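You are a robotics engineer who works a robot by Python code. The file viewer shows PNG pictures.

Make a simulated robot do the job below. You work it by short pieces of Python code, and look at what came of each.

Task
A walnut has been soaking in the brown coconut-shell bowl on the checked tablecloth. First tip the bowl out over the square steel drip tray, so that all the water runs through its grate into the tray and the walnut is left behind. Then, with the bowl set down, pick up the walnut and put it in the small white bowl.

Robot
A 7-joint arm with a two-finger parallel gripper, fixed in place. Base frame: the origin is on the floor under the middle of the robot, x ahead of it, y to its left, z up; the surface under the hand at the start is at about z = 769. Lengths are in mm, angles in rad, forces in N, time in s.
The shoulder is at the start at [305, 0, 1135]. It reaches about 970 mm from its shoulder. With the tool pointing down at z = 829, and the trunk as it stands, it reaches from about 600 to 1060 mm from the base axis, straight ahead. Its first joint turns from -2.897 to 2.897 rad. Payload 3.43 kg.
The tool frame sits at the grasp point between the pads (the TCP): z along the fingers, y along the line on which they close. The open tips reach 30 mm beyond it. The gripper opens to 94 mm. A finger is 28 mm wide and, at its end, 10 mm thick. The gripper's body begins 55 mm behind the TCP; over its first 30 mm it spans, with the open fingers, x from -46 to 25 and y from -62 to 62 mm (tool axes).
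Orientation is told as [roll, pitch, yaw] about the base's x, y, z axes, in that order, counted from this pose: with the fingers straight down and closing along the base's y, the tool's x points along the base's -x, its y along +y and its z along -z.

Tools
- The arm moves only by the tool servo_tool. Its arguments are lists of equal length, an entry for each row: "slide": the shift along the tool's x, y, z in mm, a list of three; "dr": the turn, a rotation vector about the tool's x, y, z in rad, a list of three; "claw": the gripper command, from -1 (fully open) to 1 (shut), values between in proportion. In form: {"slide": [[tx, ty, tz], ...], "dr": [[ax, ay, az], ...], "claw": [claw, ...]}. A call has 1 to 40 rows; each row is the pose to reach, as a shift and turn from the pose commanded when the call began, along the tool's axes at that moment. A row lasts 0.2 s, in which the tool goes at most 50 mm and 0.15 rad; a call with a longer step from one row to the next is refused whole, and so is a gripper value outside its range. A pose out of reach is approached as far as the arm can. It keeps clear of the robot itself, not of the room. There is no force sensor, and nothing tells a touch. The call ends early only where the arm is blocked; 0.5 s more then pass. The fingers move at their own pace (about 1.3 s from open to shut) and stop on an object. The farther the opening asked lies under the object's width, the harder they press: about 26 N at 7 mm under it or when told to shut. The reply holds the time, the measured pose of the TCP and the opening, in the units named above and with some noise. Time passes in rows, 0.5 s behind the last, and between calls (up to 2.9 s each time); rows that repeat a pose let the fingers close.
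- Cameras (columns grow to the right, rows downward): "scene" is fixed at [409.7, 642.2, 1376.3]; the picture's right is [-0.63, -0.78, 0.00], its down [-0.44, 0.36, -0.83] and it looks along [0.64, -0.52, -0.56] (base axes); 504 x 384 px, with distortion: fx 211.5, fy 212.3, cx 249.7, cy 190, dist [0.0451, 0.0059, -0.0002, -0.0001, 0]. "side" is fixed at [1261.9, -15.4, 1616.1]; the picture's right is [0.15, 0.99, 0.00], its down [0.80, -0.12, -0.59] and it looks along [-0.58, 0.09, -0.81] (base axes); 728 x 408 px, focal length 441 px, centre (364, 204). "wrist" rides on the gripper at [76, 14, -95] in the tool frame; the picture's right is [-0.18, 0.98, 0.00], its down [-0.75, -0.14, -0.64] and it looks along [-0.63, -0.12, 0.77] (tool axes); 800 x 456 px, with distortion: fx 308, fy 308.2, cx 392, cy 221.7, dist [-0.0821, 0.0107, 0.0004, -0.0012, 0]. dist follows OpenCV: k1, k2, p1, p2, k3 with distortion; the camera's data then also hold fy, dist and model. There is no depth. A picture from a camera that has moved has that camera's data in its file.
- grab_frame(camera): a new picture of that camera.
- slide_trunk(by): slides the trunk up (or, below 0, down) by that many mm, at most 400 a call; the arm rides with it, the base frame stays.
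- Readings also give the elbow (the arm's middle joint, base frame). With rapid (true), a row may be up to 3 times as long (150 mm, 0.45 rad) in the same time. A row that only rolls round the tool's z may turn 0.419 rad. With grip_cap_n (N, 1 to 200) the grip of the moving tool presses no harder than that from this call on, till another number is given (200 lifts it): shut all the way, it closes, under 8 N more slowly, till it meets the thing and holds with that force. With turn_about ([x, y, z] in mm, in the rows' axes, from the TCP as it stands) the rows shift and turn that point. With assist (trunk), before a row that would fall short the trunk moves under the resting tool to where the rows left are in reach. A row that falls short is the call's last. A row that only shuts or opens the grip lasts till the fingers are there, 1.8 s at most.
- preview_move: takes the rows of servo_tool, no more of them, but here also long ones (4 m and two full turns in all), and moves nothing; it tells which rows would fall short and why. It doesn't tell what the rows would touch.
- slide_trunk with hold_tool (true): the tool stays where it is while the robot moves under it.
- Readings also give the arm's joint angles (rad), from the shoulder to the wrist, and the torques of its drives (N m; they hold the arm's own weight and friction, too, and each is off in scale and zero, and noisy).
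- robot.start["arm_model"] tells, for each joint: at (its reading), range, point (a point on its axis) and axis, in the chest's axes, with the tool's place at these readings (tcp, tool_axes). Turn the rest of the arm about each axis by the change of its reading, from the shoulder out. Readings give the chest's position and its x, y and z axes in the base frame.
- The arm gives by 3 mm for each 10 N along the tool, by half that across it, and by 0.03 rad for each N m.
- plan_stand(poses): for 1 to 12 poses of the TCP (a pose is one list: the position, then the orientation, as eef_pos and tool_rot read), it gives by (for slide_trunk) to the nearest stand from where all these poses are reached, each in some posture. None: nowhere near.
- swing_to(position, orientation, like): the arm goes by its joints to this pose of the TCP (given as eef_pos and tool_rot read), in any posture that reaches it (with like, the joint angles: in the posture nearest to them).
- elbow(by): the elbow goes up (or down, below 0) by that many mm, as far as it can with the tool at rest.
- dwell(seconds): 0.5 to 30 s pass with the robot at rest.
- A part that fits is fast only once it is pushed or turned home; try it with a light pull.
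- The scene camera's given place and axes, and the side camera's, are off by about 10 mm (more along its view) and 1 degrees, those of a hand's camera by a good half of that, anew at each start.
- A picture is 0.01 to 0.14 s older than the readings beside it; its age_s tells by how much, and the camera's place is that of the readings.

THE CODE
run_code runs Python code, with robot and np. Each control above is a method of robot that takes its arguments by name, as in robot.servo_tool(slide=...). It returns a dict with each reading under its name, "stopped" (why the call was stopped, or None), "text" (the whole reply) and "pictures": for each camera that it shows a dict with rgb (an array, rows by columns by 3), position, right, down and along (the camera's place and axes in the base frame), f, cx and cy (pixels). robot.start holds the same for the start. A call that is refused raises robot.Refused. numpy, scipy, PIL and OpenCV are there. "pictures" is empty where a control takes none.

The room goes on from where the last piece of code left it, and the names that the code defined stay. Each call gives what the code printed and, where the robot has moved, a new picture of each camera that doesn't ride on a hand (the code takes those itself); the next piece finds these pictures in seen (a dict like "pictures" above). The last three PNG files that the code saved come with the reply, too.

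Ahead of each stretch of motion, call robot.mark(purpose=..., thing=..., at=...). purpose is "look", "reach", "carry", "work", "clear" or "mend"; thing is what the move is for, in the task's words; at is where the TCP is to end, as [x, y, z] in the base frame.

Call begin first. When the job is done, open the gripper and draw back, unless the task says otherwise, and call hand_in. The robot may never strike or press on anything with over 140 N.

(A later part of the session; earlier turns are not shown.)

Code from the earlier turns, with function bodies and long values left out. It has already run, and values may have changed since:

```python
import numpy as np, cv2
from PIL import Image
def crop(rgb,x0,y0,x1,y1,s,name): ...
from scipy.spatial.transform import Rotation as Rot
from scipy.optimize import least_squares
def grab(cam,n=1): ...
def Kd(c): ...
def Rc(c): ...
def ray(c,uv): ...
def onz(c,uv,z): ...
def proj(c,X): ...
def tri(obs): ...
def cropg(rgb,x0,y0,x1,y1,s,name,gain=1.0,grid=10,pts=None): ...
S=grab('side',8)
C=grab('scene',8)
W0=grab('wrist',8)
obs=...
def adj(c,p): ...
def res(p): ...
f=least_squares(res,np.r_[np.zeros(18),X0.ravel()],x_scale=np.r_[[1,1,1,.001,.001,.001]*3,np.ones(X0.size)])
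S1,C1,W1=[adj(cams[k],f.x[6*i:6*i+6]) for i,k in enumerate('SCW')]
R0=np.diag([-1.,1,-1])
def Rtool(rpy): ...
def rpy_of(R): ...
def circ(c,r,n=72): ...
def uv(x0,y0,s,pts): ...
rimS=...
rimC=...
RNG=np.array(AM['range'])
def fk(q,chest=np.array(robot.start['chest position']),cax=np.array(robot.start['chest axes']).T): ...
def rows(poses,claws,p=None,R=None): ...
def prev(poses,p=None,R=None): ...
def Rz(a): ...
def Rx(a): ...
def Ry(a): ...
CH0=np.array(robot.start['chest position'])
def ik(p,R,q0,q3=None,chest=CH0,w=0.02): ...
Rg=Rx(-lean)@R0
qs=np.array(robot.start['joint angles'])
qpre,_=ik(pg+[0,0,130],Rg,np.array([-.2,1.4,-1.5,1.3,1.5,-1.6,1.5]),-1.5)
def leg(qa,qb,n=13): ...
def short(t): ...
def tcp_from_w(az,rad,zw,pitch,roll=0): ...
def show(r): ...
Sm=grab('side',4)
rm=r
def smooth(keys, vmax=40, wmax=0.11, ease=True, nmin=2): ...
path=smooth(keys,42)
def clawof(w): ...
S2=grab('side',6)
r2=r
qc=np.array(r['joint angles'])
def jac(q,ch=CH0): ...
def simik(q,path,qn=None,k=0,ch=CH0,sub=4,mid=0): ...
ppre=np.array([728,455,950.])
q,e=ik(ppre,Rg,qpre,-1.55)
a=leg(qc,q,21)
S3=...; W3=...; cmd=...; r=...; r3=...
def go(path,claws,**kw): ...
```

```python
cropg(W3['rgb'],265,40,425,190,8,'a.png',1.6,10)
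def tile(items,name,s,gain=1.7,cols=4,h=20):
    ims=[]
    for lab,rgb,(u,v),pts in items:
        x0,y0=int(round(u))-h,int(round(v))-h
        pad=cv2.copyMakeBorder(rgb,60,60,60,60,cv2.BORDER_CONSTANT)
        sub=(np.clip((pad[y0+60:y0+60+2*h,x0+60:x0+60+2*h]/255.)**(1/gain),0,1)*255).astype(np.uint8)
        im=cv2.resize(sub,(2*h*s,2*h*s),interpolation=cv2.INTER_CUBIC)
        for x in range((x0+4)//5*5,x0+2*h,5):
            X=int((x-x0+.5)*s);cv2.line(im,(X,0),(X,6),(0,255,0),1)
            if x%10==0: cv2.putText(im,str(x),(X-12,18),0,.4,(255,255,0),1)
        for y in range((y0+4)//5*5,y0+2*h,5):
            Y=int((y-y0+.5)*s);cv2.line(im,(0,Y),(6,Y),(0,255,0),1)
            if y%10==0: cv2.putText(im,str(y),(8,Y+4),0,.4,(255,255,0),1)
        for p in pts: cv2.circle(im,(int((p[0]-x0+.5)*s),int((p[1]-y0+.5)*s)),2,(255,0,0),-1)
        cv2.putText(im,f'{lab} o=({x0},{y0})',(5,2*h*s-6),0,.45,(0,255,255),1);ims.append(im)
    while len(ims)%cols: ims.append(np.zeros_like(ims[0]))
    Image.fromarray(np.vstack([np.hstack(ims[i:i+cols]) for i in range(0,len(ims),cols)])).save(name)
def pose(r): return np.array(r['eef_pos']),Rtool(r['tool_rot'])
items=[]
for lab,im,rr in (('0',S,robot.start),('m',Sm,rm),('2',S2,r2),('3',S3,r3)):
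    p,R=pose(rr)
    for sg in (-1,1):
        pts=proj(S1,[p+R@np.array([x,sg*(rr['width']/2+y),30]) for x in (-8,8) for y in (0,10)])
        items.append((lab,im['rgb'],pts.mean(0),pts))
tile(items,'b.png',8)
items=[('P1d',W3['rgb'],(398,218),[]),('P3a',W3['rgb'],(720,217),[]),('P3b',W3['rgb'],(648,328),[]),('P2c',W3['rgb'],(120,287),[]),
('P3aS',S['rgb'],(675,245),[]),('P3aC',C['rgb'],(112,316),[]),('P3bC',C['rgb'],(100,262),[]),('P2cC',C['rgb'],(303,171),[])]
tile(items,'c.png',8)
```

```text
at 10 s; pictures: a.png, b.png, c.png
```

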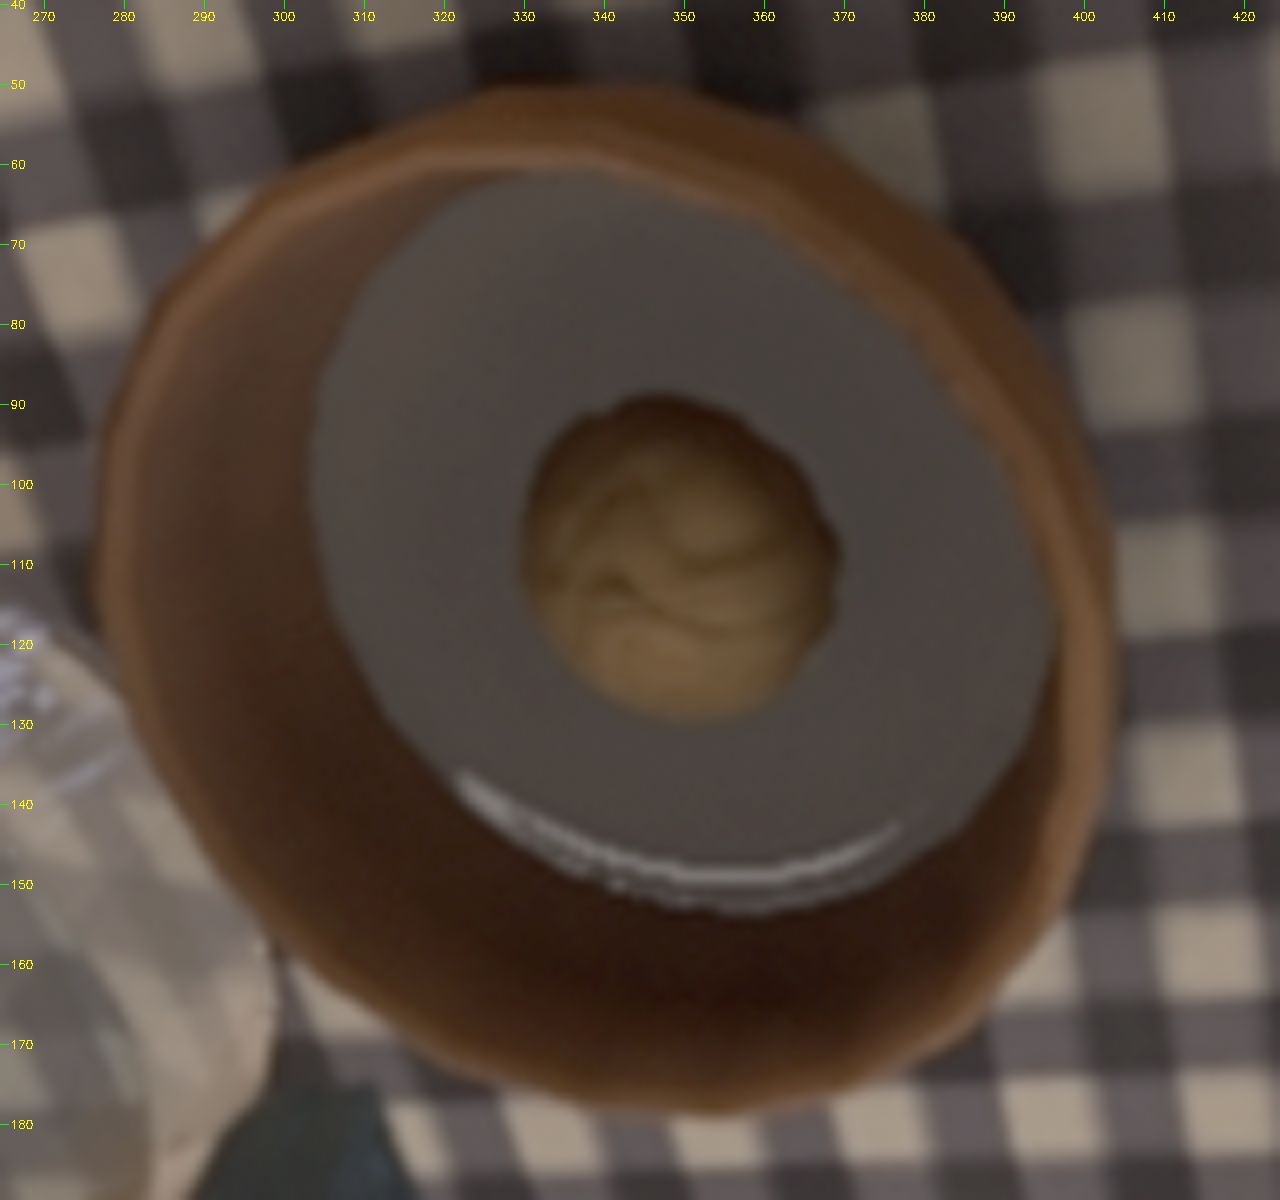

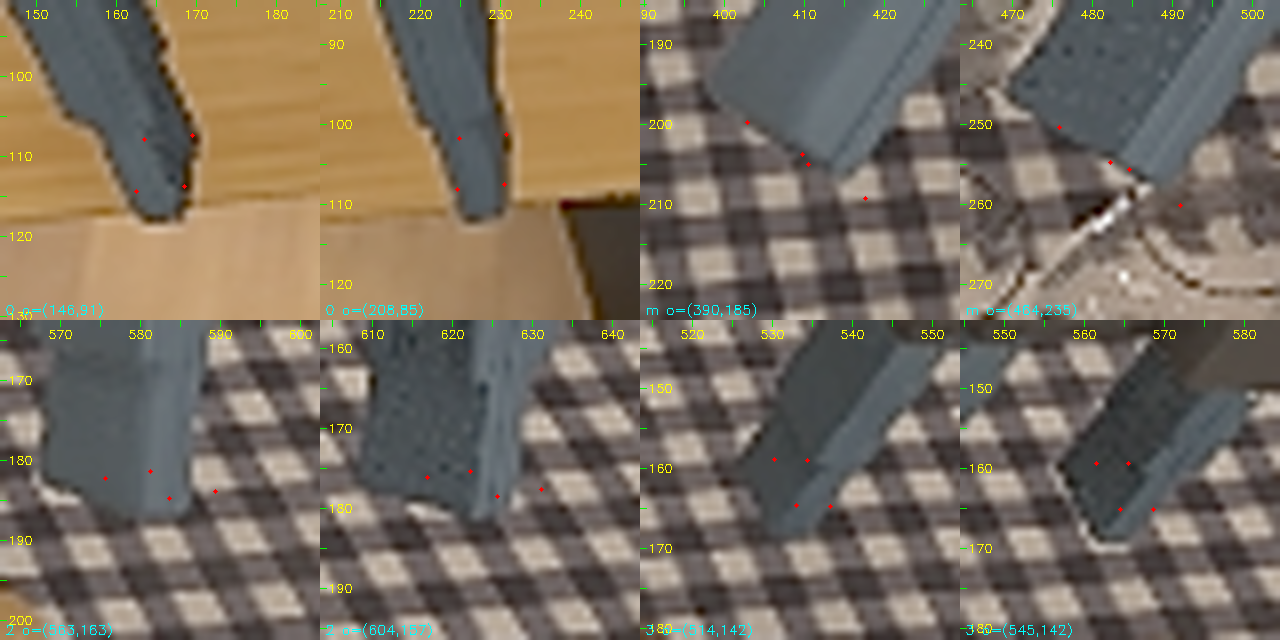

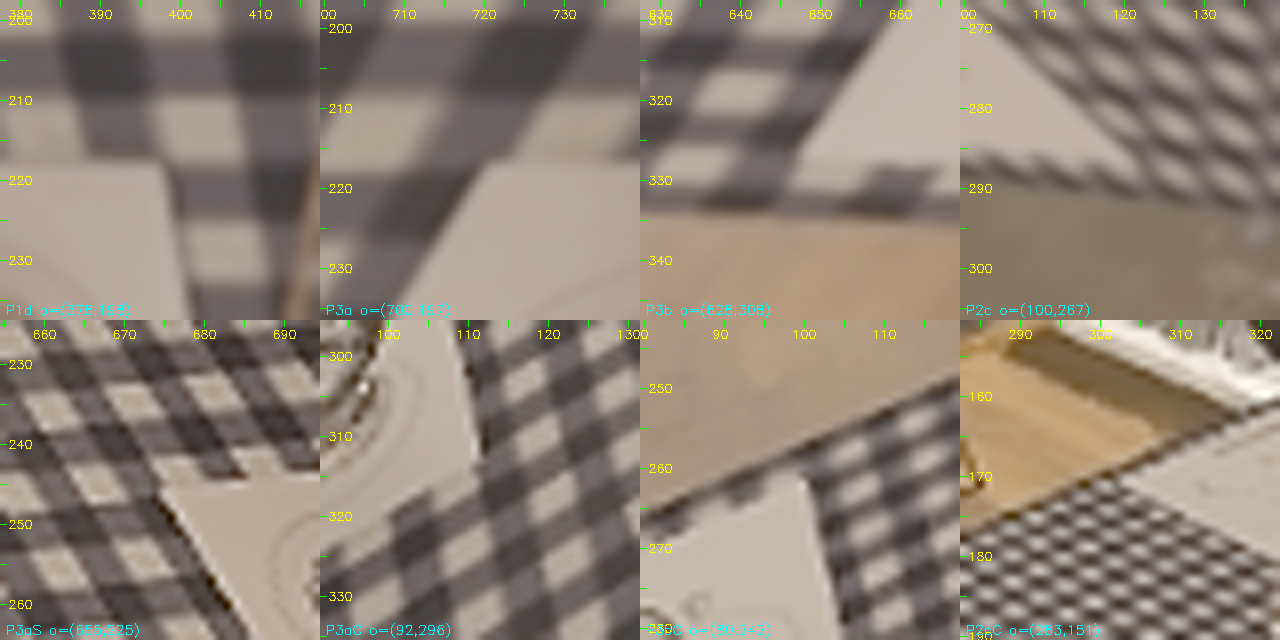

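```python
obs2={k:dict(v) for k,v in obs.items() if k not in('bb',)}
obs2['P1d']={'C':(220.6,250),'W3':(397.8,217.7)}
obs2['P3a']={'S':(674,245.7),'C':(112.2,315),'W3':(720.2,216.8)}
obs2['P3b']={'C':(100,261),'W3':(646.8,327.8)}
obs2['P2c']={'C':(302.3,170.8),'W3':(122.5,287.5),'W':(393.5,262)}
obs2['ck2']['W3']=(518.7,80.3)
obs2['nut']['W3']=(349.2,109.3)
obs2['wb']['W3']=(85.5,151)
SIG={'nut':1.5,'wb':2.5,'ck1':1.,'ck2':1.2,'tC':1,'tD':1,'tA':.8,'tB':.8}
tips=[(robot.start,-1,-1,5,(165.3,118)),(robot.start,-1,1,0,(170.3,107.5)),(robot.start,1,-1,5,(227.8,112)),
(rm,-1,1,10,(398,196)),(rm,-1,-1,10,(413.5,206)),(rm,1,1,0,(468.5,246)),(rm,1,-1,0,(487,257.3)),
(r2,-1,1,10,(567.3,182)),(r2,-1,-1,5,(583.5,187.3)),(r2,1,1,0,(608,177)),(r2,1,-1,2,(624.5,181.5)),
(r3,-1,1,10,(525.5,159.5)),(r3,-1,-1,5,(531.5,168)),(r3,1,1,0,(557,159.3)),(r3,1,-1,3,(563,169))]
wtips=[('W',robot.start,-1,1,(283,181)),('W',robot.start,-1,-1,(302.5,221)),('W',robot.start,1,1,(481,146)),('W3',r3,-1,1,(311,175.5)),('W3',r3,-1,-1,(328,216)),('W3',r3,1,1,(449.5,150.5))]
rimW=uv(265,40,8,[(112,450),(160,320),(280,208),(410,153),(590,152),(760,205),(905,315),(1020,460),(1085,620),(1093,770),(1050,900),(970,1015),(850,1080),(710,1108),(560,1093),(420,1035),(290,945),(190,810),(128,680),(103,570)])  # middle of rim
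base={'S':S,'C':C,'W':W0,'W3':W3};idx={'S':0,'C':1,'W':2,'W3':2}
names=list(obs2)
c1={'S':S1,'C':C1,'W':W1,'W3':adj(W3,f.x[12:18])}
X0=np.array([tri([(c1[c],u) for c,u in obs2[k].items()])[0] for k in names])
def circres(c,us,cx,cy,z,rad):
    X=np.array([onz(c,u,z) for u in us]);return np.hypot(X[:,0]-cx,X[:,1]-cy)-rad
def res(p):
    cc={k:adj(base[k],p[6*idx[k]:6*idx[k]+6]) for k in base}
    hw,zt,bx,by,bz,br=p[18:24]
    X=p[24:].reshape(-1,3);r=[]
    for k,x in zip(names,X):
        for c,u in obs2[k].items(): r+=list((proj(cc[c],x)[0]-u)/SIG.get(k,.6))
        if k[0]=='P': r.append((x[2]-zt-.3)/.3)
    for rr,sg,sx,y,u in tips:
        pp,R=pose(rr);r+=list((proj(cc['S'],pp+R@np.array([sx*hw,sg*(rr['width']/2+y),30]))[0]-u)/1.2)
    for c,rr,sg,sx,u in wtips:
        pp,R=pose(rr);r+=list((proj(cc[c],pp+R@np.array([sx*hw,sg*(rr['width']/2),30]))[0]-u)/3)
    r+=list(circres(cc['S'],rimS,bx,by,bz,br+1.5)/2)+list(circres(cc['C'],rimC,bx,by,bz,br+1.5)/2.5)+list(circres(cc['W3'],rimW,bx,by,bz,br)/1)
    sig=np.array([6,6,10,.012,.012,.012]*2+[3.5,3.5,6,.007,.007,.007])
    return np.r_[r,p[:18]/sig,(zt-769)/2,(hw-13)/1.5]
f2=least_squares(res,np.r_[f.x[:18],13,769,731,383,822,49.5,X0.ravel()],x_scale=np.r_[[1,1,1,.001,.001,.001]*3,np.ones(6+X0.size)],loss='soft_l1')
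np.set_printoptions(suppress=True,linewidth=160)
print(f2.cost,len(f2.fun));print(f2.x[:18].reshape(3,6).round(4));print(f2.x[18:24].round(1))
PTS=dict(zip(names,f2.x[24:].reshape(-1,3)))
for k,x in PTS.items(): print(k,x.round(1))
aS,aC,aW=f2.x[:18].reshape(3,6)
S1,C1,W1,W31=adj(S,aS),adj(C,aC),adj(W0,aW),adj(W3,aW)
print(np.round(f2.fun,1))
watW=uv(265,40,8,[(310,490),(330,350),(400,245),(490,185),(330,630),(400,740),(520,845),(640,900),(760,913),(880,880),(980,810),(1040,720)])
watS=uv(420,160,7,[(500,222),(560,208),(620,212),(680,245),(715,295),(722,330),(478,250)])
for z in (788,792,796,800):
  for c,us in ((W31,watW),(S1,watS)):
    ff=least_squares(lambda p:circres(c,us,p[0],p[1],z,p[2]),[730,384,40]);print(z,ff.x.round(1))
```

```text
32.04859197253258 210
[[ -7.1671   5.3522 -19.1911  -0.0036  -0.0003  -0.0054]
 [  1.0709 -10.8307  -5.2752  -0.0036  -0.0001  -0.0033]
 [  5.1249  -2.9956  -6.3631   0.001    0.0013   0.0053]]
[ 13.9 768.6 731.  389.7 826.   50. ]
P1a [865.9 105.3 768.9]
P1b [1074.9   98.4  768.9]
P1c [1083.9  395.1  769. ]
P2 [ 858.  -288.5  768.9]
ck1 [ 729.9 -279.2  771.8]
ck2 [730.3 530.2 771.5]
wb [729.7  34.7 799.5]
nut [730.2 390.  796. ]
tA [818.7 -18.7 781.3]
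tB [897.3  93.1 783.3]
tC [1016.6    8.3  777.5]
tD [ 936.7 -102.8  784.8]
coc1 [ 736.3 -403.6  849.8]
coc2 [ 723.1 -440.2  820.9]
P1d [875.5 401.9 768.9]
P3a [883.  742.4 768.9]
P3b [1095.4  739.3  768.9]
P2c [1068.1 -292.5  768.9]
[-0.5  0.2  0.4  0.  -0.   0.9 -0.1 -0.7  0.   0.6  0.1  0.  -0.3  0.2 -0.  -0.  -0.6  1.3  0.1 -0.2 -0.2  0.2  0.1 -0.   0.1 -0.  -0.1  0.1  0.1  0.1 -0.3
 -0.1  0.3  0.2  0.1  0.1  0.2 -0.1 -0.1  0.1 -0.   0.2 -0.1 -0.   0.  -0.   0.2  0.2  0.   0.1 -0.3  0.3  0.3 -0.4 -0.2 -0.8  0.2  0.5  0.1 -0.4  0.8 -1.2
 -0.1 -0.  -0.2  0.  -0.  -0.  -0.1  0.  -0.7 -0.1  0.4 -0.2  5.1  0.3 -0.9  0.3 -1.   0.9 -0.3  0.1  0.  -0.4 -0.2 -0.2 -3.2  0.3 -0.  -0.1 -0.2  0.6 -0.2
  0.1  0.   0.1  0.3 -0.  -0.2  0.1  0.3 -0.   0.2 -0.  -0.1 -0.7 -0.4 -0.1  0.5  1.9 -2.5 -0.8  0.9  1.5 -2.2 -0.4  0.6  0.5  0.9 -0.7  0.3 -0.2 -0.1 -0.8
  0.  -0.7  0.9  0.6 -0.6 -0.  -0.2  0.1  0.2 -0.4  0.5  0.4 -1.5  0.1  0.5 -0.7  0.8  0.4 -0.5 -0.2  0.  -1.  -0.8  0.3  0.8  0.3 -0.2 -0.2 -0.3 -0.5 -0.1
  0.4  0.5  0.5 -0.1 -0.   0.1  0.2 -0.3 -1.  -0.4  0.   0.2  0.1  0.3 -0.2  0.4  0.5 -0.2 -0.2 -0.4 -0.1 -0.5 -0.2  0.4  0.6  0.1  0.6 -0.2 -0.4 -0.2 -0.3
  0.4 -0.4  0.1  0.6 -1.2  0.9 -1.9 -0.3 -0.  -0.4  0.2 -1.8 -0.5 -0.3 -0.  -0.3  1.5 -0.9 -1.1  0.1  0.2  0.8 -0.2  0.6]
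788 [734.  386.1  43.2]
788 [725.8 394.   42.3]
792 [732.6 387.8  42.5]
792 [728.5 392.   42.1]
796 [731.2 389.4  41.8]
796 [731.1 390.   41.9]
800 [729.8 391.1  41.1]
800 [733.7 388.1  41.7]
at 10 s; pictures: none, as the robot has not moved
```

```python
BC=f2.x[20:23].copy();ZT=768.6
silW=uv(265,40,8,[(500,88),(650,88),(800,140),(960,240),(1070,390),(1113,540)])
silS=uv(420,160,7,[(470,345),(510,390),(560,415),(620,423),(680,408),(730,375)])
silC=uv(185,180,8,[(395,790),(440,835),(500,851),(560,838),(605,795)])
ds=np.linspace(0,57,58)
plt_lines=[]
for c,us in ((W31,silW),(S1,silS),(C1,silC)):
    for u in us:
        rr=[np.hypot(*(onz(c,u,BC[2]-d)-BC)[:2]) for d in ds];plt_lines.append(rr)
L=np.array(plt_lines)
for i in range(0,58,4): print(ds[i],L[:6,i].min().round(1),L[6:12,i].min().round(1),L[12:,i].min().round(1))
```

```text
0.0 54.2 55.7 56.6
4.0 53.4 54.2 55.0
8.0 52.6 52.9 53.4
12.0 51.7 51.7 51.9
16.0 50.8 50.8 50.5
20.0 49.7 50.0 49.1
24.0 48.4 49.0 47.9
28.0 47.1 47.2 46.8
32.0 45.8 45.2 45.3
36.0 44.5 43.1 43.0
40.0 43.3 40.3 40.6
44.0 42.0 37.3 38.2
48.0 40.8 34.3 35.7
52.0 39.5 31.2 33.3
56.0 38.2 28.2 30.9
at 10 s; pictures: none, as the robot has not moved
```

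```python
for z in (780,782,784):
    Q=np.array([onz(S1,obs2[k]['S'],z) for k in ('tA','tB','tC','tD')]);print(z,Q.round(1).tolist(),Q.mean(0).round(1),np.linalg.norm(Q-np.roll(Q,1,0),axis=1).round(1))
lean=np.radians(8.5);Rg=Rx(-lean)@R0
pg=BC+np.array([0,50.1,5.0]);print(pg)
GB_p=pg-BC;GB_R=Rg.copy()    # tool in the bowl's frame (origin: rim centre)
def tool_of(pb,Rb): return (pb+Rb@GB_p,Rb@GB_R)
dd=np.linspace(0,57,30);prof=np.c_[51.5*np.sqrt(1-(dd/65)**2),-dd]
def lowest(th): # lowest point of the body under the lip, when tilted by th
    pts=np.array([[0,-a,b] for a,b in prof])@Rx(th).T;return pts[0,2]-pts[:,2].min()
def pour_pose(lip,th,yaw):
    Rb=Rz(yaw)@Rx(th);return tool_of(np.array(lip)-Rb@np.array([0,-51.5,0]),Rb)
print([(t,round(lowest(np.radians(t)),1)) for t in range(0,111,10)])
def plan(yaw,lipxy=(945,-2),zg=783):
    k=[tool_of(BC,np.eye(3)),tool_of(BC+[-4,4,90],np.eye(3)),tool_of(np.array([745,300,1015.]),Rz(yaw*.2)),tool_of(np.array([830,110,1000.]),Rz(yaw*.6)),pour_pose([*lipxy,zg+57+45],0,yaw)]
    carry=smooth(k,32,.1)
    po=[pour_pose([*lipxy,zg+lowest(t)+np.interp(t,[0,.6,1.4],[45,8,3])],t,yaw) for t in np.radians(np.linspace(3,110,28))]
    return carry,po
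q3_=np.array(r3['joint angles']);ch=np.array(r3['chest position'])
down=smooth([(cmd['p'],cmd['R']),(pg,Rg)],25)
for yaw in np.radians([-60,-82,-110]):
  carry,po=plan(yaw)
  for k in (0.05,.3):
    o=simik(q3_,down+carry+po,RNG.mean(1),k,ch,sub=2)
    print('yaw',round(np.degrees(yaw)),'k',k,len(carry))
    for i in [len(down)-1,len(down)+8,len(down)+16,len(down)+len(carry)-1,-20,-10,-1]:
        a,b_,pts=fk(o[i],ch);print('  ',o[i].round(2),'tcp',a.round(),'elb',pts[3].round(),'wr',pts[5].round())
```

```text
780 [[817.4, -18.0, 780.0], [894.9, 93.4, 780.0], [1017.5, 8.4, 780.0], [934.9, -103.1, 780.0]] [916.2  -4.8 780. ] [145.1 135.7 149.2 138.8]
782 [[818.5, -18.0, 782.0], [895.8, 93.1, 782.0], [1018.1, 8.3, 782.0], [935.7, -103.0, 782.0]] [917.   -4.9 782. ] [144.8 135.4 148.8 138.5]
784 [[819.5, -18.0, 784.0], [896.7, 92.8, 784.0], [1018.7, 8.2, 784.0], [936.5, -102.8, 784.0]] [917.9  -4.9 784. ] [144.4 135.  148.5 138.2]
[730.98477877 439.75373051 831.02541889]
[(0, np.float64(57.0)), (10, np.float64(51.5)), (20, np.float64(44.4)), (30, np.float64(36.0)), (40, np.float64(26.7)), (50, np.float64(18.0)), (60, np.float64(10.6)), (70, np.float64(4.9)), (80, np.float64(1.2)), (90, np.float64(0.0)), (100, np.float64(0.0)), (110, np.float64(0.0))]
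yaw -60 k 0.05 24
   [-0.21  1.21 -1.34  1.36  1.16 -1.86  1.49] tcp [731. 440. 831.] elb [669. 118. 999.] wr [ 731.  470. 1034.]
   [ 0.04  1.52 -1.26  1.56  1.54 -2.01  1.76] tcp [ 762.  336. 1026.] elb [ 709.   24. 1122.] wr [ 769.  361. 1229.]
   [ 0.4   1.45 -1.26  1.45  1.42 -2.01  1.71] tcp [888. 124. 987.] elb [ 689. -122. 1094.] wr [ 907.  147. 1190.]
   [ 0.1   1.4  -1.03  0.46  0.97 -1.79  1.33] tcp [1033.   49.  890.] elb [ 707.   -6. 1085.] wr [1059.   64. 1093.]
   [ 0.35  0.9  -0.59  1.39  0.62 -1.68  1.42] tcp [1015.   38.  885.] elb [628. -96. 908.] wr [ 936.   -7. 1068.]
   [ 0.32  0.43 -0.2   1.82  0.68 -1.23  1.08] tcp [965.   9. 889.] elb [499. -56. 782.] wr [803. -84. 973.]
   [ 0.29  0.16 -0.01  1.79  1.47 -0.78  0.35] tcp [911. -22. 880.] elb [404. -28. 741.] wr [ 737. -122.  839.]
yaw -60 k 0.3 24
   [-0.36  0.95 -0.86  1.36  0.69 -2.01  1.28] tcp [738. 462. 830.] elb [616. 150. 920.] wr [ 731.  470. 1035.]
   [ 0.02  1.47 -1.2   1.56  1.49 -2.01  1.76] tcp [ 763.  348. 1026.] elb [ 708.   30. 1104.] wr [ 769.  361. 1230.]
   [ 0.38  1.39 -1.18  1.44  1.35 -2.01  1.7 ] tcp [895. 136. 987.] elb [ 689. -113. 1074.] wr [ 907.  147. 1191.]
   [-0.02  1.31 -0.32  0.46  0.26 -1.89  1.19] tcp [1033.   49.  890.] elb [ 704.   20. 1066.] wr [1059.   64. 1093.]
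   [-0.18  0.84  0.31  1.39  0.02 -1.82  0.97] tcp [1015.   38.  885.] elb [628.  46. 892.] wr [ 936.   -7. 1068.]
   [-0.06  0.44  0.3   1.82  0.61 -1.34  0.93] tcp [965.   9. 889.] elb [510.   2. 783.] wr [803. -84. 973.]
   [ 0.13  0.16  0.16  1.79  1.45 -0.81  0.34] tcp [911. -22. 880.] elb [407. -19. 741.] wr [ 737. -122.  839.]
yaw -82 k 0.05 25
   [-0.21  1.21 -1.34  1.36  1.16 -1.86  1.49] tcp [731. 440. 831.] elb [669. 118. 999.] wr [ 731.  470. 1034.]
   [ 0.03  1.51 -1.25  1.54  1.54 -2.01  1.83] tcp [ 765.  339. 1025.] elb [ 709.   27. 1120.] wr [ 774.  363. 1228.]
   [ 0.41  1.45 -1.25  1.44  1.46 -2.01  1.93] tcp [886. 124. 994.] elb [ 688. -124. 1097.] wr [ 910.  141. 1197.]
   [ 2.86 -1.47  2.57  0.03  2.86 -2.01  2.21] tcp [ 917.  328. 1191.] elb [ 687.  133. 1122.] wr [1032.  217. 1063.]
   [ 2.86 -1.47 -1.9   0.03 -1.89 -1.51  3.  ] tcp [1063.   77.  894.] elb [ 701.   76. 1102.] wr [1036.  199. 1056.]
   [ 2.86 -1.47 -1.72  0.03 -1.98 -2.01  3.  ] tcp [962.  76. 907.] elb [ 701.   75. 1096.] wr [1036.  198. 1054.]
   [-2.86 -1.47  2.57  0.03  2.86 -2.01  3.  ] tcp [ 997.  -46. 1191.] elb [ 699.  -90. 1122.] wr [1035. -201. 1063.]
yaw -82 k 0.3 25
   [-0.36  0.95 -0.86  1.36  0.69 -2.01  1.28] tcp [738. 462. 830.] elb [616. 150. 920.] wr [ 731.  470. 1035.]
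   [ 0.01  1.46 -1.19  1.54  1.48 -2.01  1.83] tcp [ 766.  352. 1025.] elb [ 707.   34. 1102.] wr [ 774.  363. 1229.]
   [ 0.38  1.4  -1.17  1.43  1.38 -2.01  1.92] tcp [894. 135. 993.] elb [ 689. -115. 1077.] wr [ 910.  141. 1198.]
   [-2.86  0.53 -2.57  0.03 -2.86  2.01 -2.75] tcp [-84. 253. 602.] elb [130.  29. 768.] wr [-59.  98. 470.]
   [-0.65  1.44  1.57  1.39  2.07  1.27 -2.52] tcp [1025.    9.  885.] elb [ 647.  211. 1080.] wr [ 935.   -3. 1068.]
   [-0.57  0.47  0.79  1.96  2.86  1.23 -2.04] tcp [941. -73. 880.] elb [494.  89. 785.] wr [771. -25. 985.]
   [ 1.37  0.36 -1.56  1.93  2.61  0.22 -0.7 ] tcp [906.  -7. 880.] elb [ 371. -130.  755.] wr [707. -35. 839.]
yaw -110 k 0.05 26
   [-0.21  1.21 -1.34  1.36  1.16 -1.86  1.49] tcp [731. 440. 831.] elb [669. 118. 999.] wr [ 731.  470. 1034.]
   [ 0.02  1.5  -1.25  1.52  1.54 -2.01  1.91] tcp [ 768.  342. 1023.] elb [ 708.   30. 1118.] wr [ 780.  365. 1227.]
   [ 0.42  1.45 -1.23  1.44  1.49 -2.01  2.19] tcp [ 882.  123. 1001.] elb [ 687. -128. 1098.] wr [ 910.  134. 1204.]
   [ 0.14  1.46 -0.89  0.22  0.94 -1.73  1.95] tcp [1038.  -37.  890.] elb [ 708.  -26. 1110.] wr [1066.  -47. 1093.]
   [ 0.39  0.93 -0.67  1.39  0.3  -1.75  2.21] tcp [1021.  -30.  885.] elb [ 629. -105.  914.] wr [ 936.    1. 1068.]
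   [ 0.2   0.41 -0.38  1.88 -0.41 -1.25  2.07] tcp [966. -10. 889.] elb [499. -23. 777.] wr [790.  54. 973.]
   [-0.03  0.1  -0.17  1.88 -1.28 -0.57  2.7 ] tcp [908.  11. 880.] elb [382.  10. 735.] wr [719.  80. 839.]
yaw -110 k 0.3 26
   [-0.36  0.95 -0.86  1.36  0.69 -2.01  1.28] tcp [738. 462. 830.] elb [616. 150. 920.] wr [ 731.  470. 1035.]
   [-0.    1.45 -1.18  1.52  1.47 -2.01  1.91] tcp [ 769.  355. 1023.] elb [ 707.   37. 1099.] wr [ 780.  365. 1228.]
   [ 0.39  1.4  -1.15  1.44  1.42 -2.01  2.19] tcp [ 890.  135. 1001.] elb [ 688. -119. 1079.] wr [ 910.  134. 1205.]
   [ 0.07  1.42 -0.11  0.22  0.16 -1.77  1.88] tcp [1038.  -37.  890.] elb [ 708.  -25. 1109.] wr [1066.  -47. 1093.]
   [-0.25  0.86  0.41  1.39 -0.42 -1.72  1.65] tcp [1021.  -30.  885.] elb [627.  66. 896.] wr [ 936.    1. 1068.]
   [-0.52  0.43  0.52  1.88 -0.49 -1.11  1.76] tcp [966. -10. 889.] elb [488.  83. 781.] wr [790.  54. 973.]
   [-0.42  0.1   0.25  1.88 -1.29 -0.53  2.68] tcp [908.  11. 880.] elb [380.  24. 735.] wr [719.  80. 839.]
at 10 s; pictures: none, as the robot has not moved
```

```python
def simik(q,path,qn=None,k=0,ch=CH0,sub=2):
    q=np.array(q,float);out=[];p_,R_,_=fk(q,ch)
    for p,R in path:
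        for s in range(1,sub+1):
            pt=p_+(p-p_)*s/sub;Rt=Rot.from_rotvec(Rot.from_matrix(R@R_.T).as_rotvec()*s/sub).as_matrix()@R_
            for it in range(3):
                J,a,b=jac(q,ch);e=np.r_[(pt-a)/1000,Rot.from_matrix(Rt@b.T).as_rotvec()]
                free=np.ones(7,bool);fix=np.zeros(7)
                for _ in range(3):
                    Jf=J*free;Jp=Jf.T@np.linalg.inv(Jf@Jf.T+1e-4*np.eye(6));dq=fix+Jp@(e-J@fix)
                    if qn is not None and it==0: dq+=(np.diag(free*1.)-np.linalg.pinv(Jf)@Jf)@(qn-q)*k/sub
                    qq=q+dq;v=((qq<RNG[:,0]-1e-9)|(qq>RNG[:,1]+1e-9))&free
                    if not v.any(): break
                    fix[v]=(np.clip(qq,RNG[:,0],RNG[:,1])-q)[v];free&=~v
                q=np.clip(q+dq,RNG[:,0],RNG[:,1])
        p_,R_=p,R;out.append(q.copy())
    return np.array(out)
def plan(yaw,lift,lipxy=(940,-2),zg=783,t0=np.radians(22)):
    k=[tool_of(BC+[0,0,lift],np.eye(3)),tool_of(np.array([775,250,BC[2]+lift+5]),Rz(yaw*.25)),tool_of(np.array([860,90,BC[2]+lift-15]),Rz(yaw*.7)@Rx(t0*.3)),pour_pose([*lipxy,zg+lowest(t0)+35],t0,yaw)]
    carry=smooth(k,30,.09)
    po=[pour_pose([*lipxy,zg+lowest(t)+np.interp(t,[t0,.6,1.4],[35,8,3])],t,yaw) for t in np.linspace(t0+.03,np.radians(102),40)]
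    return carry,po
lift=190
for yaw in np.radians([-70,-85,-105]):
  carry,po=plan(yaw,lift)
  for k in (0.0,.3):
    o1=simik(q3_,down,RNG.mean(1),k,ch);ch2=ch+[0,0,lift]
    o=simik(o1[-1],carry+po,RNG.mean(1),k,ch2)
    print('yaw',round(np.degrees(yaw)),'k',k,len(carry),o1[-1].round(2),fk(o1[-1],ch)[2][3].round())
    for i in [7,14,len(carry)-1,-28,-14,-1]:
        a,b_,pts=fk(o[i],ch2);print('  ',o[i].round(2),'tcp',a.round(),'elb',pts[3].round(),'wr',pts[5].round())
```

```text
yaw -70 k 0.0 21 [-0.19  1.4  -1.6   1.36  1.4  -1.66  1.55] [ 687.  114. 1062.]
   [ 0.25  1.39 -1.6   1.56  1.41 -1.68  1.75] tcp [ 812.  252. 1028.] elb [ 698.  -59. 1248.] wr [ 824.  277. 1231.]
   [ 0.51  1.32 -1.57  1.38  1.31 -1.5   1.83] tcp [929.  92. 992.] elb [ 664. -157. 1222.] wr [ 923.   90. 1197.]
   [ 0.45  1.2  -1.53  0.95  1.2  -1.16  1.76] tcp [1027.   30.  904.] elb [ 660. -129. 1179.] wr [ 982.   13. 1103.]
   [ 0.77  1.03 -1.61  1.38  0.77 -0.79  2.  ] tcp [1001.   20.  888.] elb [ 579. -211. 1113.] wr [ 879.  -24. 1047.]
   [ 1.09  0.7  -1.63  1.56  0.3  -0.38  2.01] tcp [959.   5. 889.] elb [ 458. -211. 1013.] wr [781. -60. 967.]
   [ 1.33  0.46 -1.67  1.46  0.14  0.22  1.89] tcp [916. -11. 884.] elb [ 384. -160.  959.] wr [723. -81. 872.]
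yaw -70 k 0.3 21 [-0.27  1.07 -1.1   1.36  0.93 -2.01  1.4 ] [644. 131. 953.]
   [ 0.2   1.08 -1.23  1.56  1.06 -2.01  1.63] tcp [ 812.  252. 1028.] elb [ 667.  -34. 1144.] wr [ 824.  277. 1231.]
   [ 0.24  0.82 -0.66  1.38  0.52 -2.    1.45] tcp [929.  92. 992.] elb [ 618.  -51. 1071.] wr [ 924.   90. 1197.]
   [-0.08  0.81  0.13  0.95 -0.01 -1.54  1.2 ] tcp [1027.   30.  904.] elb [ 624.   21. 1073.] wr [ 982.   13. 1103.]
   [-0.16  0.5   0.31  1.38  0.18 -1.25  1.06] tcp [1001.   20.  888.] elb [528.  25. 985.] wr [ 879.  -24. 1047.]
   [-0.01  0.21  0.16  1.56  0.66 -0.77  0.82] tcp [959.   5. 889.] elb [427.  -4. 936.] wr [781. -60. 967.]
   [ 0.06  0.08  0.14  1.46  1.73 -0.56 -0.16] tcp [916. -11. 884.] elb [375.  -9. 923.] wr [723. -81. 872.]
yaw -85 k 0.0 22 [-0.19  1.4  -1.6   1.36  1.4  -1.66  1.55] [ 687.  114. 1062.]
   [ 0.25  1.38 -1.59  1.55  1.42 -1.68  1.82] tcp [ 815.  252. 1028.] elb [ 698.  -57. 1246.] wr [ 829.  277. 1231.]
   [ 0.51  1.33 -1.56  1.4   1.33 -1.55  2.  ] tcp [ 919.   97. 1002.] elb [ 665. -156. 1226.] wr [ 919.   98. 1207.]
   [ 0.46  1.21 -1.54  0.94  1.16 -1.17  2.01] tcp [1032.    6.  904.] elb [ 660. -132. 1181.] wr [ 984.    2. 1103.]
   [ 0.75  1.06 -1.66  1.4   0.58 -0.89  2.41] tcp [1004.    4.  888.] elb [ 587. -209. 1122.] wr [ 875.   -8. 1047.]
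   [ 1.05  0.7  -1.67  1.6  -0.23 -0.62  2.62] tcp [960.  -0. 889.] elb [ 467. -203. 1012.] wr [771. -17. 967.]
   [ 1.02  0.05 -1.01  1.52 -0.8   0.13  2.41] tcp [914.  -4. 884.] elb [354. -16. 921.] wr [710. -22. 872.]
yaw -85 k 0.3 22 [-0.27  1.07 -1.1   1.36  0.93 -2.01  1.4 ] [644. 131. 953.]
   [ 0.19  1.08 -1.22  1.55  1.07 -2.01  1.71] tcp [ 815.  252. 1028.] elb [ 667.  -32. 1145.] wr [ 829.  277. 1231.]
   [ 0.31  0.88 -0.81  1.4   0.65 -2.    1.7 ] tcp [ 919.   97. 1002.] elb [ 626.  -71. 1086.] wr [ 919.   98. 1207.]
   [-0.09  0.83  0.2   0.94 -0.11 -1.52  1.41] tcp [1032.    6.  904.] elb [ 626.   22. 1077.] wr [ 984.    2. 1103.]
   [-0.24  0.49  0.39  1.4  -0.02 -1.19  1.32] tcp [1004.    4.  888.] elb [524.  40. 984.] wr [ 875.   -8. 1047.]
   [-0.18  0.18  0.25  1.6   0.22 -0.62  1.29] tcp [960.  -0. 889.] elb [415.  11. 932.] wr [771. -17. 967.]
   [-0.    0.03  0.06  1.52  2.11 -0.17 -0.54] tcp [914.  -4. 884.] elb [355.  -1. 920.] wr [710. -22. 872.]
yaw -105 k 0.0 24 [-0.19  1.4  -1.6   1.36  1.4  -1.66  1.55] [ 687.  114. 1062.]
   [ 0.23  1.38 -1.58  1.53  1.43 -1.69  1.9 ] tcp [ 815.  257. 1029.] elb [ 698.  -52. 1244.] wr [ 832.  281. 1232.]
   [ 0.49  1.34 -1.54  1.45  1.37 -1.61  2.17] tcp [ 896.  119. 1018.] elb [ 670. -148. 1232.] wr [ 906.  122. 1223.]
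   [ 0.49  1.22 -1.55  0.94  1.1  -1.21  2.36] tcp [1029.  -26.  904.] elb [ 657. -142. 1182.] wr [ 983.  -14. 1103.]
   [ 0.7   1.12 -1.73  1.39  0.47 -1.06  2.86] tcp [1002.  -19.  888.] elb [ 605. -201. 1140.] wr [ 877.   15. 1047.]
   [ 0.89  0.75 -1.7   1.58 -0.41 -1.05  3.  ] tcp [959.  -7. 889.] elb [ 505. -187. 1025.] wr [776.  42. 967.]
   [ 0.63  0.09 -0.57  1.6  -1.6  -0.17  3.  ] tcp [929. -90. 941.] elb [371. -22. 923.] wr [730. -45. 919.]
yaw -105 k 0.3 24 [-0.27  1.07 -1.1   1.36  0.93 -2.01  1.4 ] [644. 131. 953.]
   [ 0.18  1.08 -1.21  1.53  1.08 -2.01  1.79] tcp [ 815.  257. 1029.] elb [ 668.  -27. 1146.] wr [ 832.  281. 1232.]
   [ 0.36  0.97 -1.    1.45  0.87 -2.01  1.98] tcp [ 896.  119. 1018.] elb [ 639.  -91. 1113.] wr [ 906.  122. 1223.]
   [-0.1   0.83  0.27  0.94 -0.23 -1.52  1.71] tcp [1029.  -26.  904.] elb [ 626.   22. 1077.] wr [ 983.  -14. 1103.]
   [-0.34  0.51  0.47  1.39 -0.31 -1.16  1.69] tcp [1002.  -19.  888.] elb [525.  59. 987.] wr [ 877.   15. 1047.]
   [-0.43  0.21  0.41  1.58 -0.5  -0.65  2.02] tcp [959.  -7. 889.] elb [418.  36. 935.] wr [776.  42. 967.]
   [ 0.29  0.03 -0.44  1.63 -1.45 -0.4   3.  ] tcp [907.   2. 920.] elb [354.   3. 920.] wr [709.  54. 912.]
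at 10 s; pictures: none, as the robot has not moved
```

```python
down=smooth([(cmd['p'],cmd['R']),(pg,Rg)],20);print(len(down),short(prev(down)))
robot.mark(purpose='reach',thing='brown coconut-shell bowl',at=pg.round().tolist())
r=go(down,clawof(28));r4=r
W4=grab('wrist',5);S4=grab('side',5);C4=grab('scene',5)
cropg(W4['rgb'],0,0,800,456,2,'a.png',1.6,50,pts=proj(adj(W4,aW),circ(BC,50)))
cropg(S4['rgb'],420,100,620,260,6,'b.png',1.6,10)
for k in (0,.1,.3): print(k,simik(q3_,down,RNG.mean(1),k,ch)[-1].round(3))
```

```text
8 OK
{'stopped': None, 't': 11.7, 'eef_pos': [729.9, 439.9, 829.6], 'tool_rot': [-0.155, -0.001, 0.001], 'width': 28.0, 'joint angles': [-0.197, 1.428, -1.644, 1.358, 1.443, -1.625, 1.564], 'elbow': [687.1, 116.9, 1077.8], 'chest position': [307.1, 1.7, 1134.9], 'joint torques': [0.37, 25.84, 12.62, 1.55, -0.22, -0.35, 0.0]}
err [-1.1  0.1 -1.4] [-0.007 -0.001  0.001]
0 [-0.19   1.398 -1.596  1.357  1.404 -1.659  1.555]
0.1 [-0.269  1.068 -1.1    1.357  0.926 -2.007  1.401]
0.3 [-0.269  1.068 -1.1    1.357  0.926 -2.007  1.401]
at 12 s; pictures: scene, side, a.png, b.png
```

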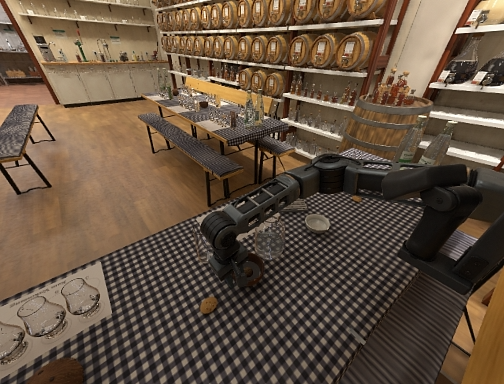

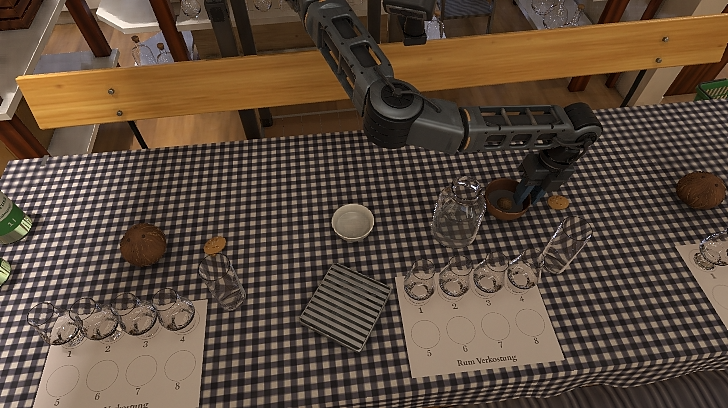

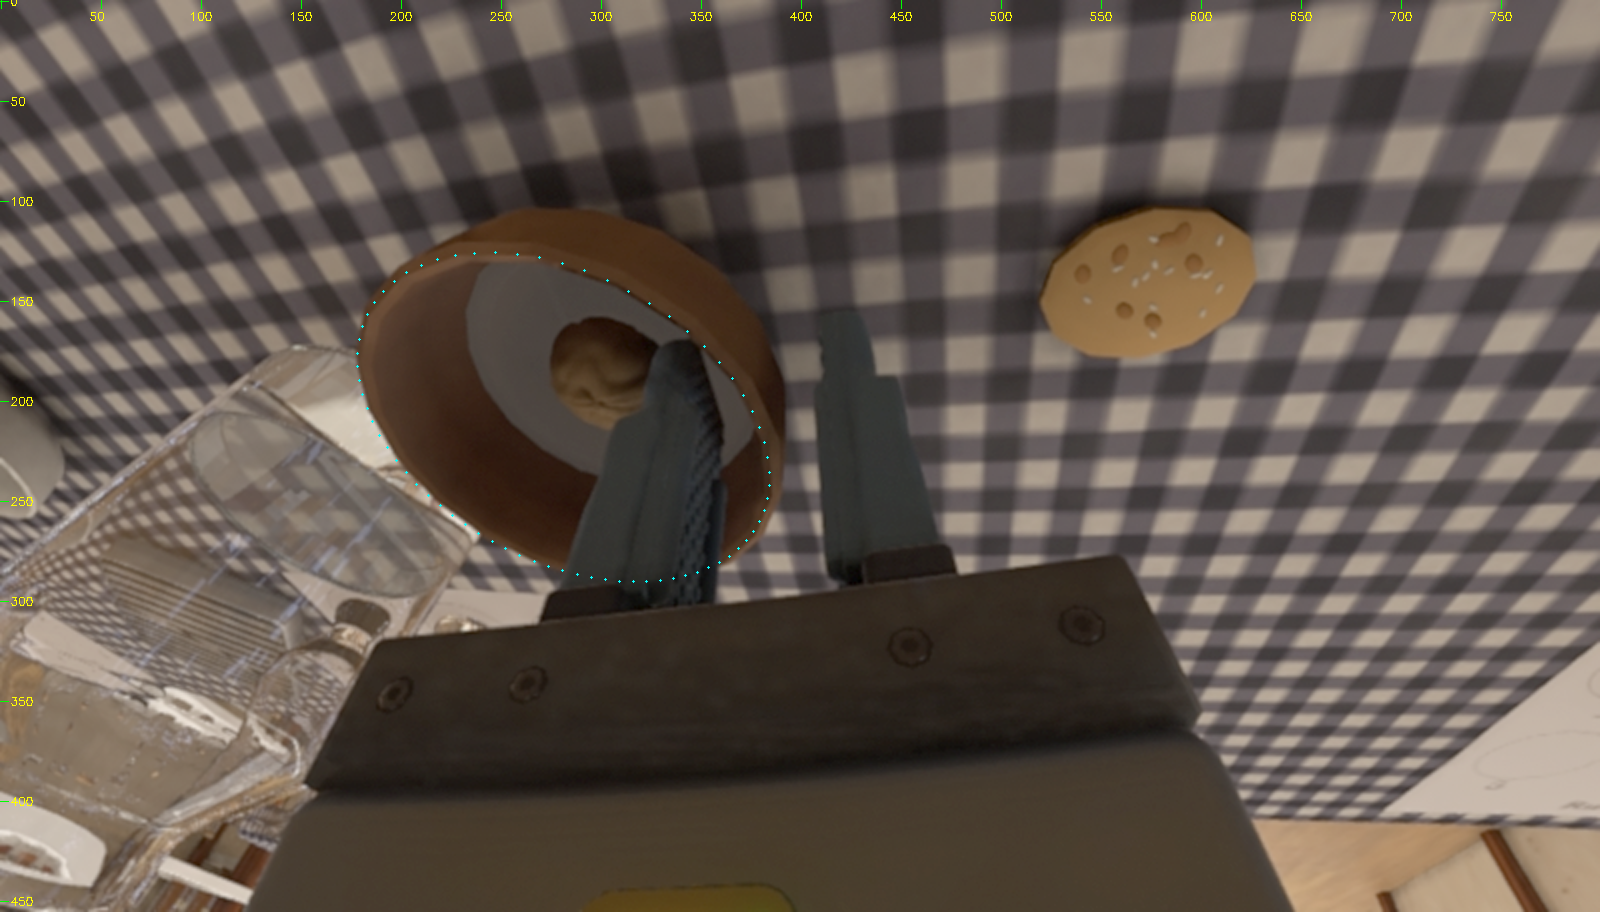

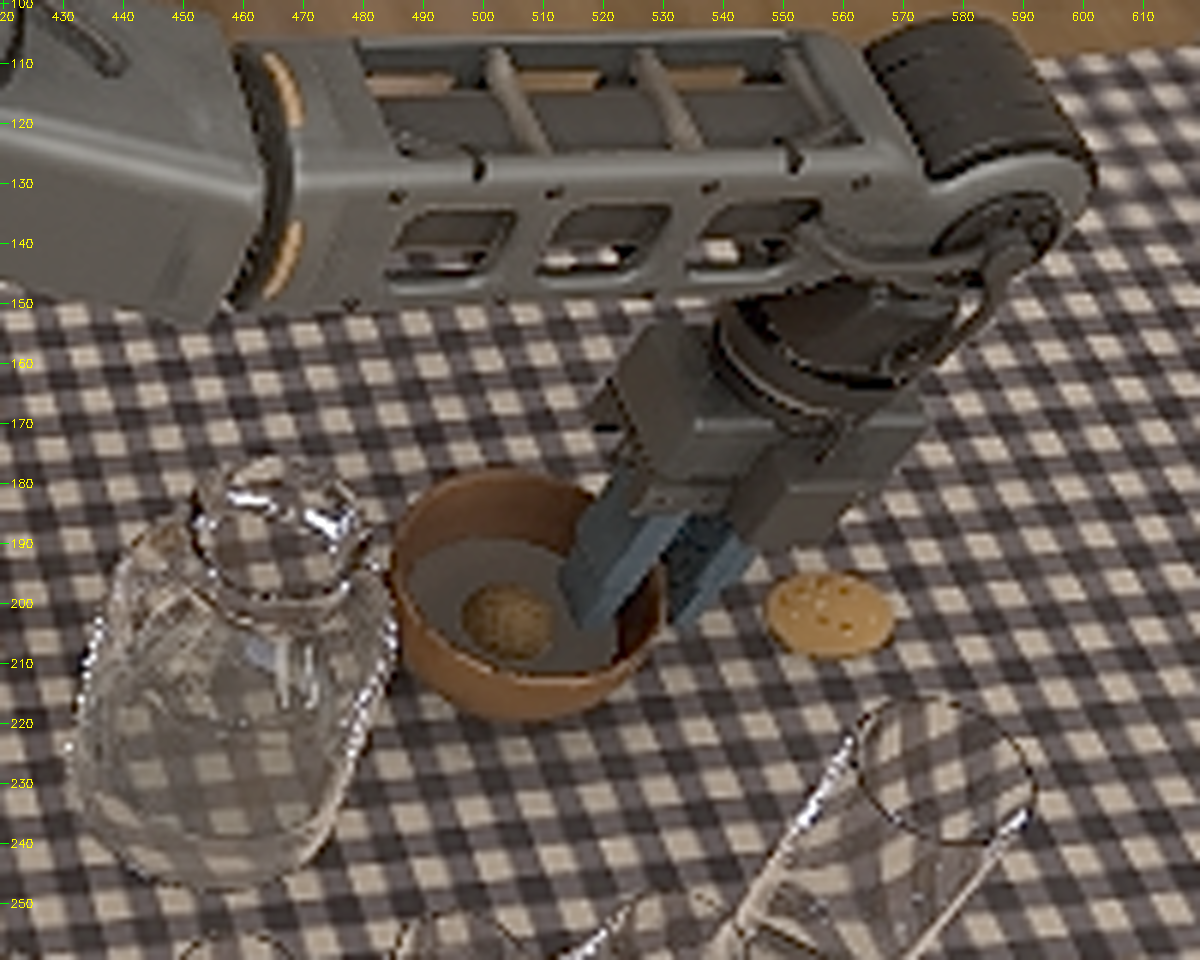

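```python
robot.mark(purpose='reach',thing='brown coconut-shell bowl',at=pg.round().tolist())
r=go([(cmd['p'],cmd['R'])],1.0);r5=r
W5=grab('wrist',5)
cropg(W5['rgb'],150,80,480,320,4,'a.png',1.6,20,pts=proj(adj(W5,aW),circ(BC,50)))
```

```text
{'stopped': None, 't': 12.7, 'eef_pos': [730.5, 439.2, 831.2], 'tool_rot': [-0.152, 0.001, 0.002], 'width': 9.1, 'joint angles': [-0.195, 1.428, -1.641, 1.36, 1.443, -1.625, 1.564], 'elbow': [685.5, 116.0, 1075.5], 'chest position': [307.0, 1.6, 1134.9], 'joint torques': [-0.73, 25.4, 12.17, 0.98, -0.28, -0.15, -0.01]}
err [-0.5 -0.6  0.2] [-0.004  0.001  0.002]
at 13 s; pictures: scene, side, a.png
```

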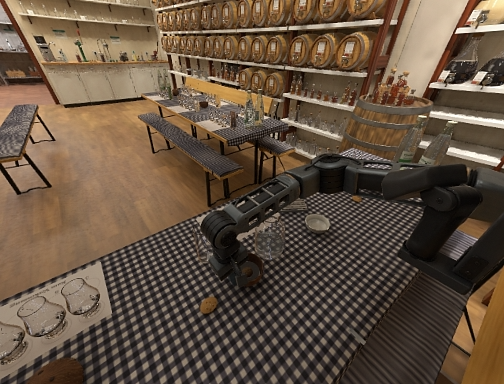

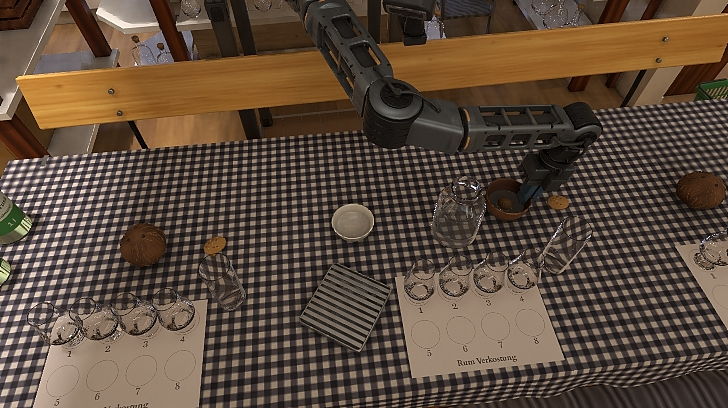

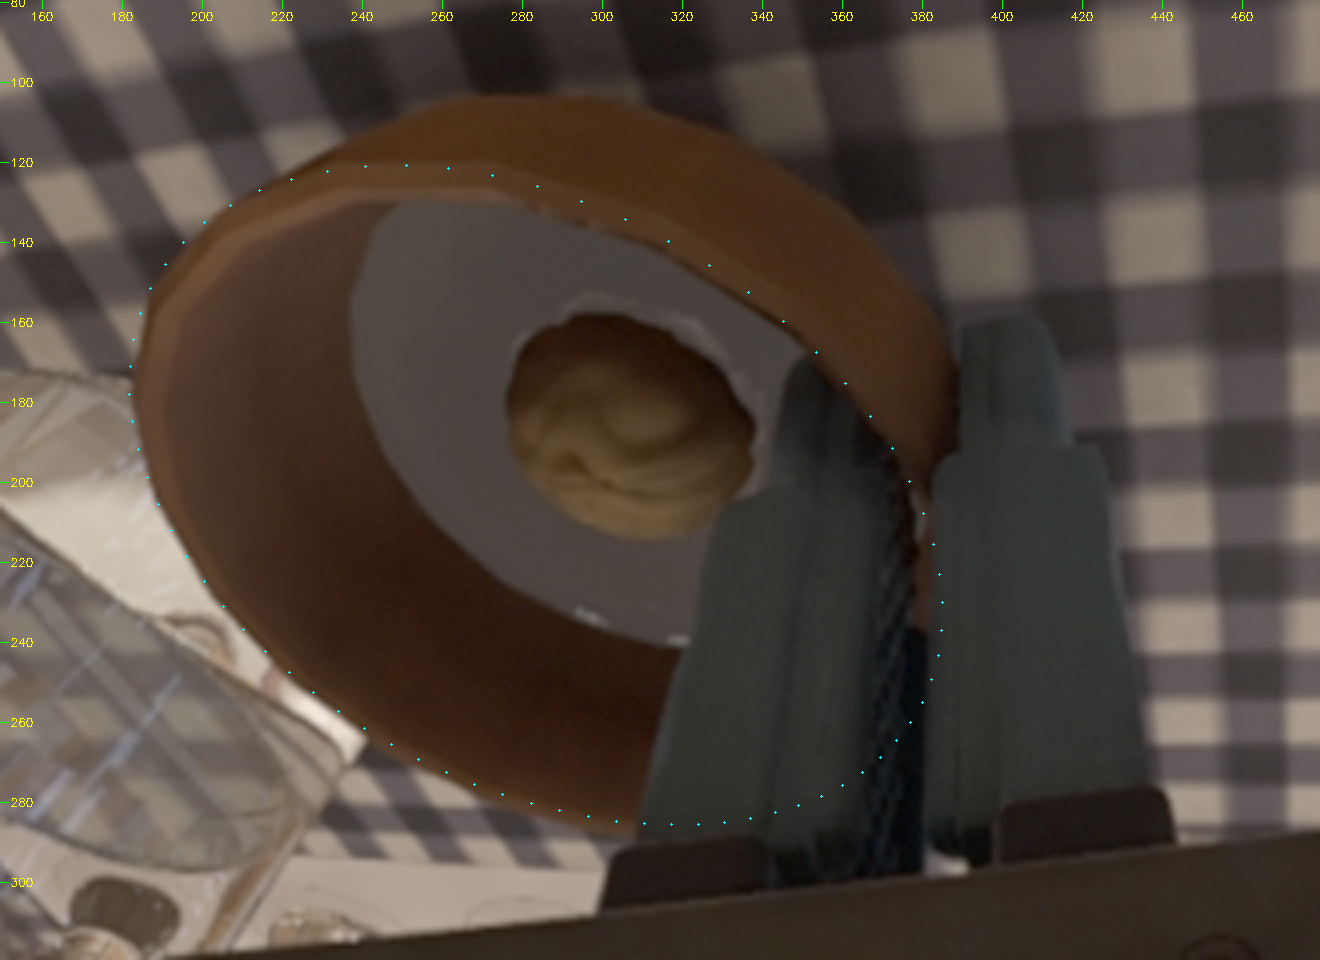

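```python
robot.mark(purpose='carry',thing='brown coconut-shell bowl',at=[1028,22,925])
r=robot.slide_trunk(by=190);show(r);print(r['text']);r6=r
cmd['p']=cmd['p']+[0,0,190]
W6=grab('wrist',5);S6=grab('side',5);C6=grab('scene',5)
cropg(W6['rgb'],0,0,800,456,2,'a.png',1.6,50,pts=proj(adj(W6,aW),circ(BC+[0,0,190],50)))
cropg(W6['rgb'],150,80,480,320,4,'b.png',1.6,20,pts=proj(adj(W6,aW),circ(BC+[0,0,190],50)))
```

```text
{'stopped': None, 't': 15.8, 'eef_pos': [729.9, 439.9, 1020.0], 'tool_rot': [-0.147, 0.003, 0.004], 'width': 9.1, 'joint angles': [-0.192, 1.433, -1.648, 1.361, 1.45, -1.614, 1.564], 'elbow': [687.4, 117.1, 1267.9], 'chest position': [306.3, 1.1, 1323.9], 'joint torques': [0.98, 26.36, 13.16, 1.72, -0.11, -0.52, 0.02]}
t: 15.8
eef_pos: [729.9, 439.9, 1020.0]
tool_rot: [-0.147, 0.003, 0.004]
width: 9.1
joint angles: [-0.192, 1.433, -1.648, 1.361, 1.45, -1.614, 1.564]
joint torques: [0.98, 26.36, 13.16, 1.72, -0.11, -0.52, 0.02]
elbow: [687.4, 117.1, 1267.9]
trunk travel left (down, up): [-440.0, 50.0]
chest position: [306.3, 1.1, 1323.9]
chest axes: [[1.0, 0.0, -0.0017], [0.0, 1.0, -0.0009], [0.0017, 0.0009, 1.0]]
at 16 s; pictures: scene, side, a.png, b.png
```

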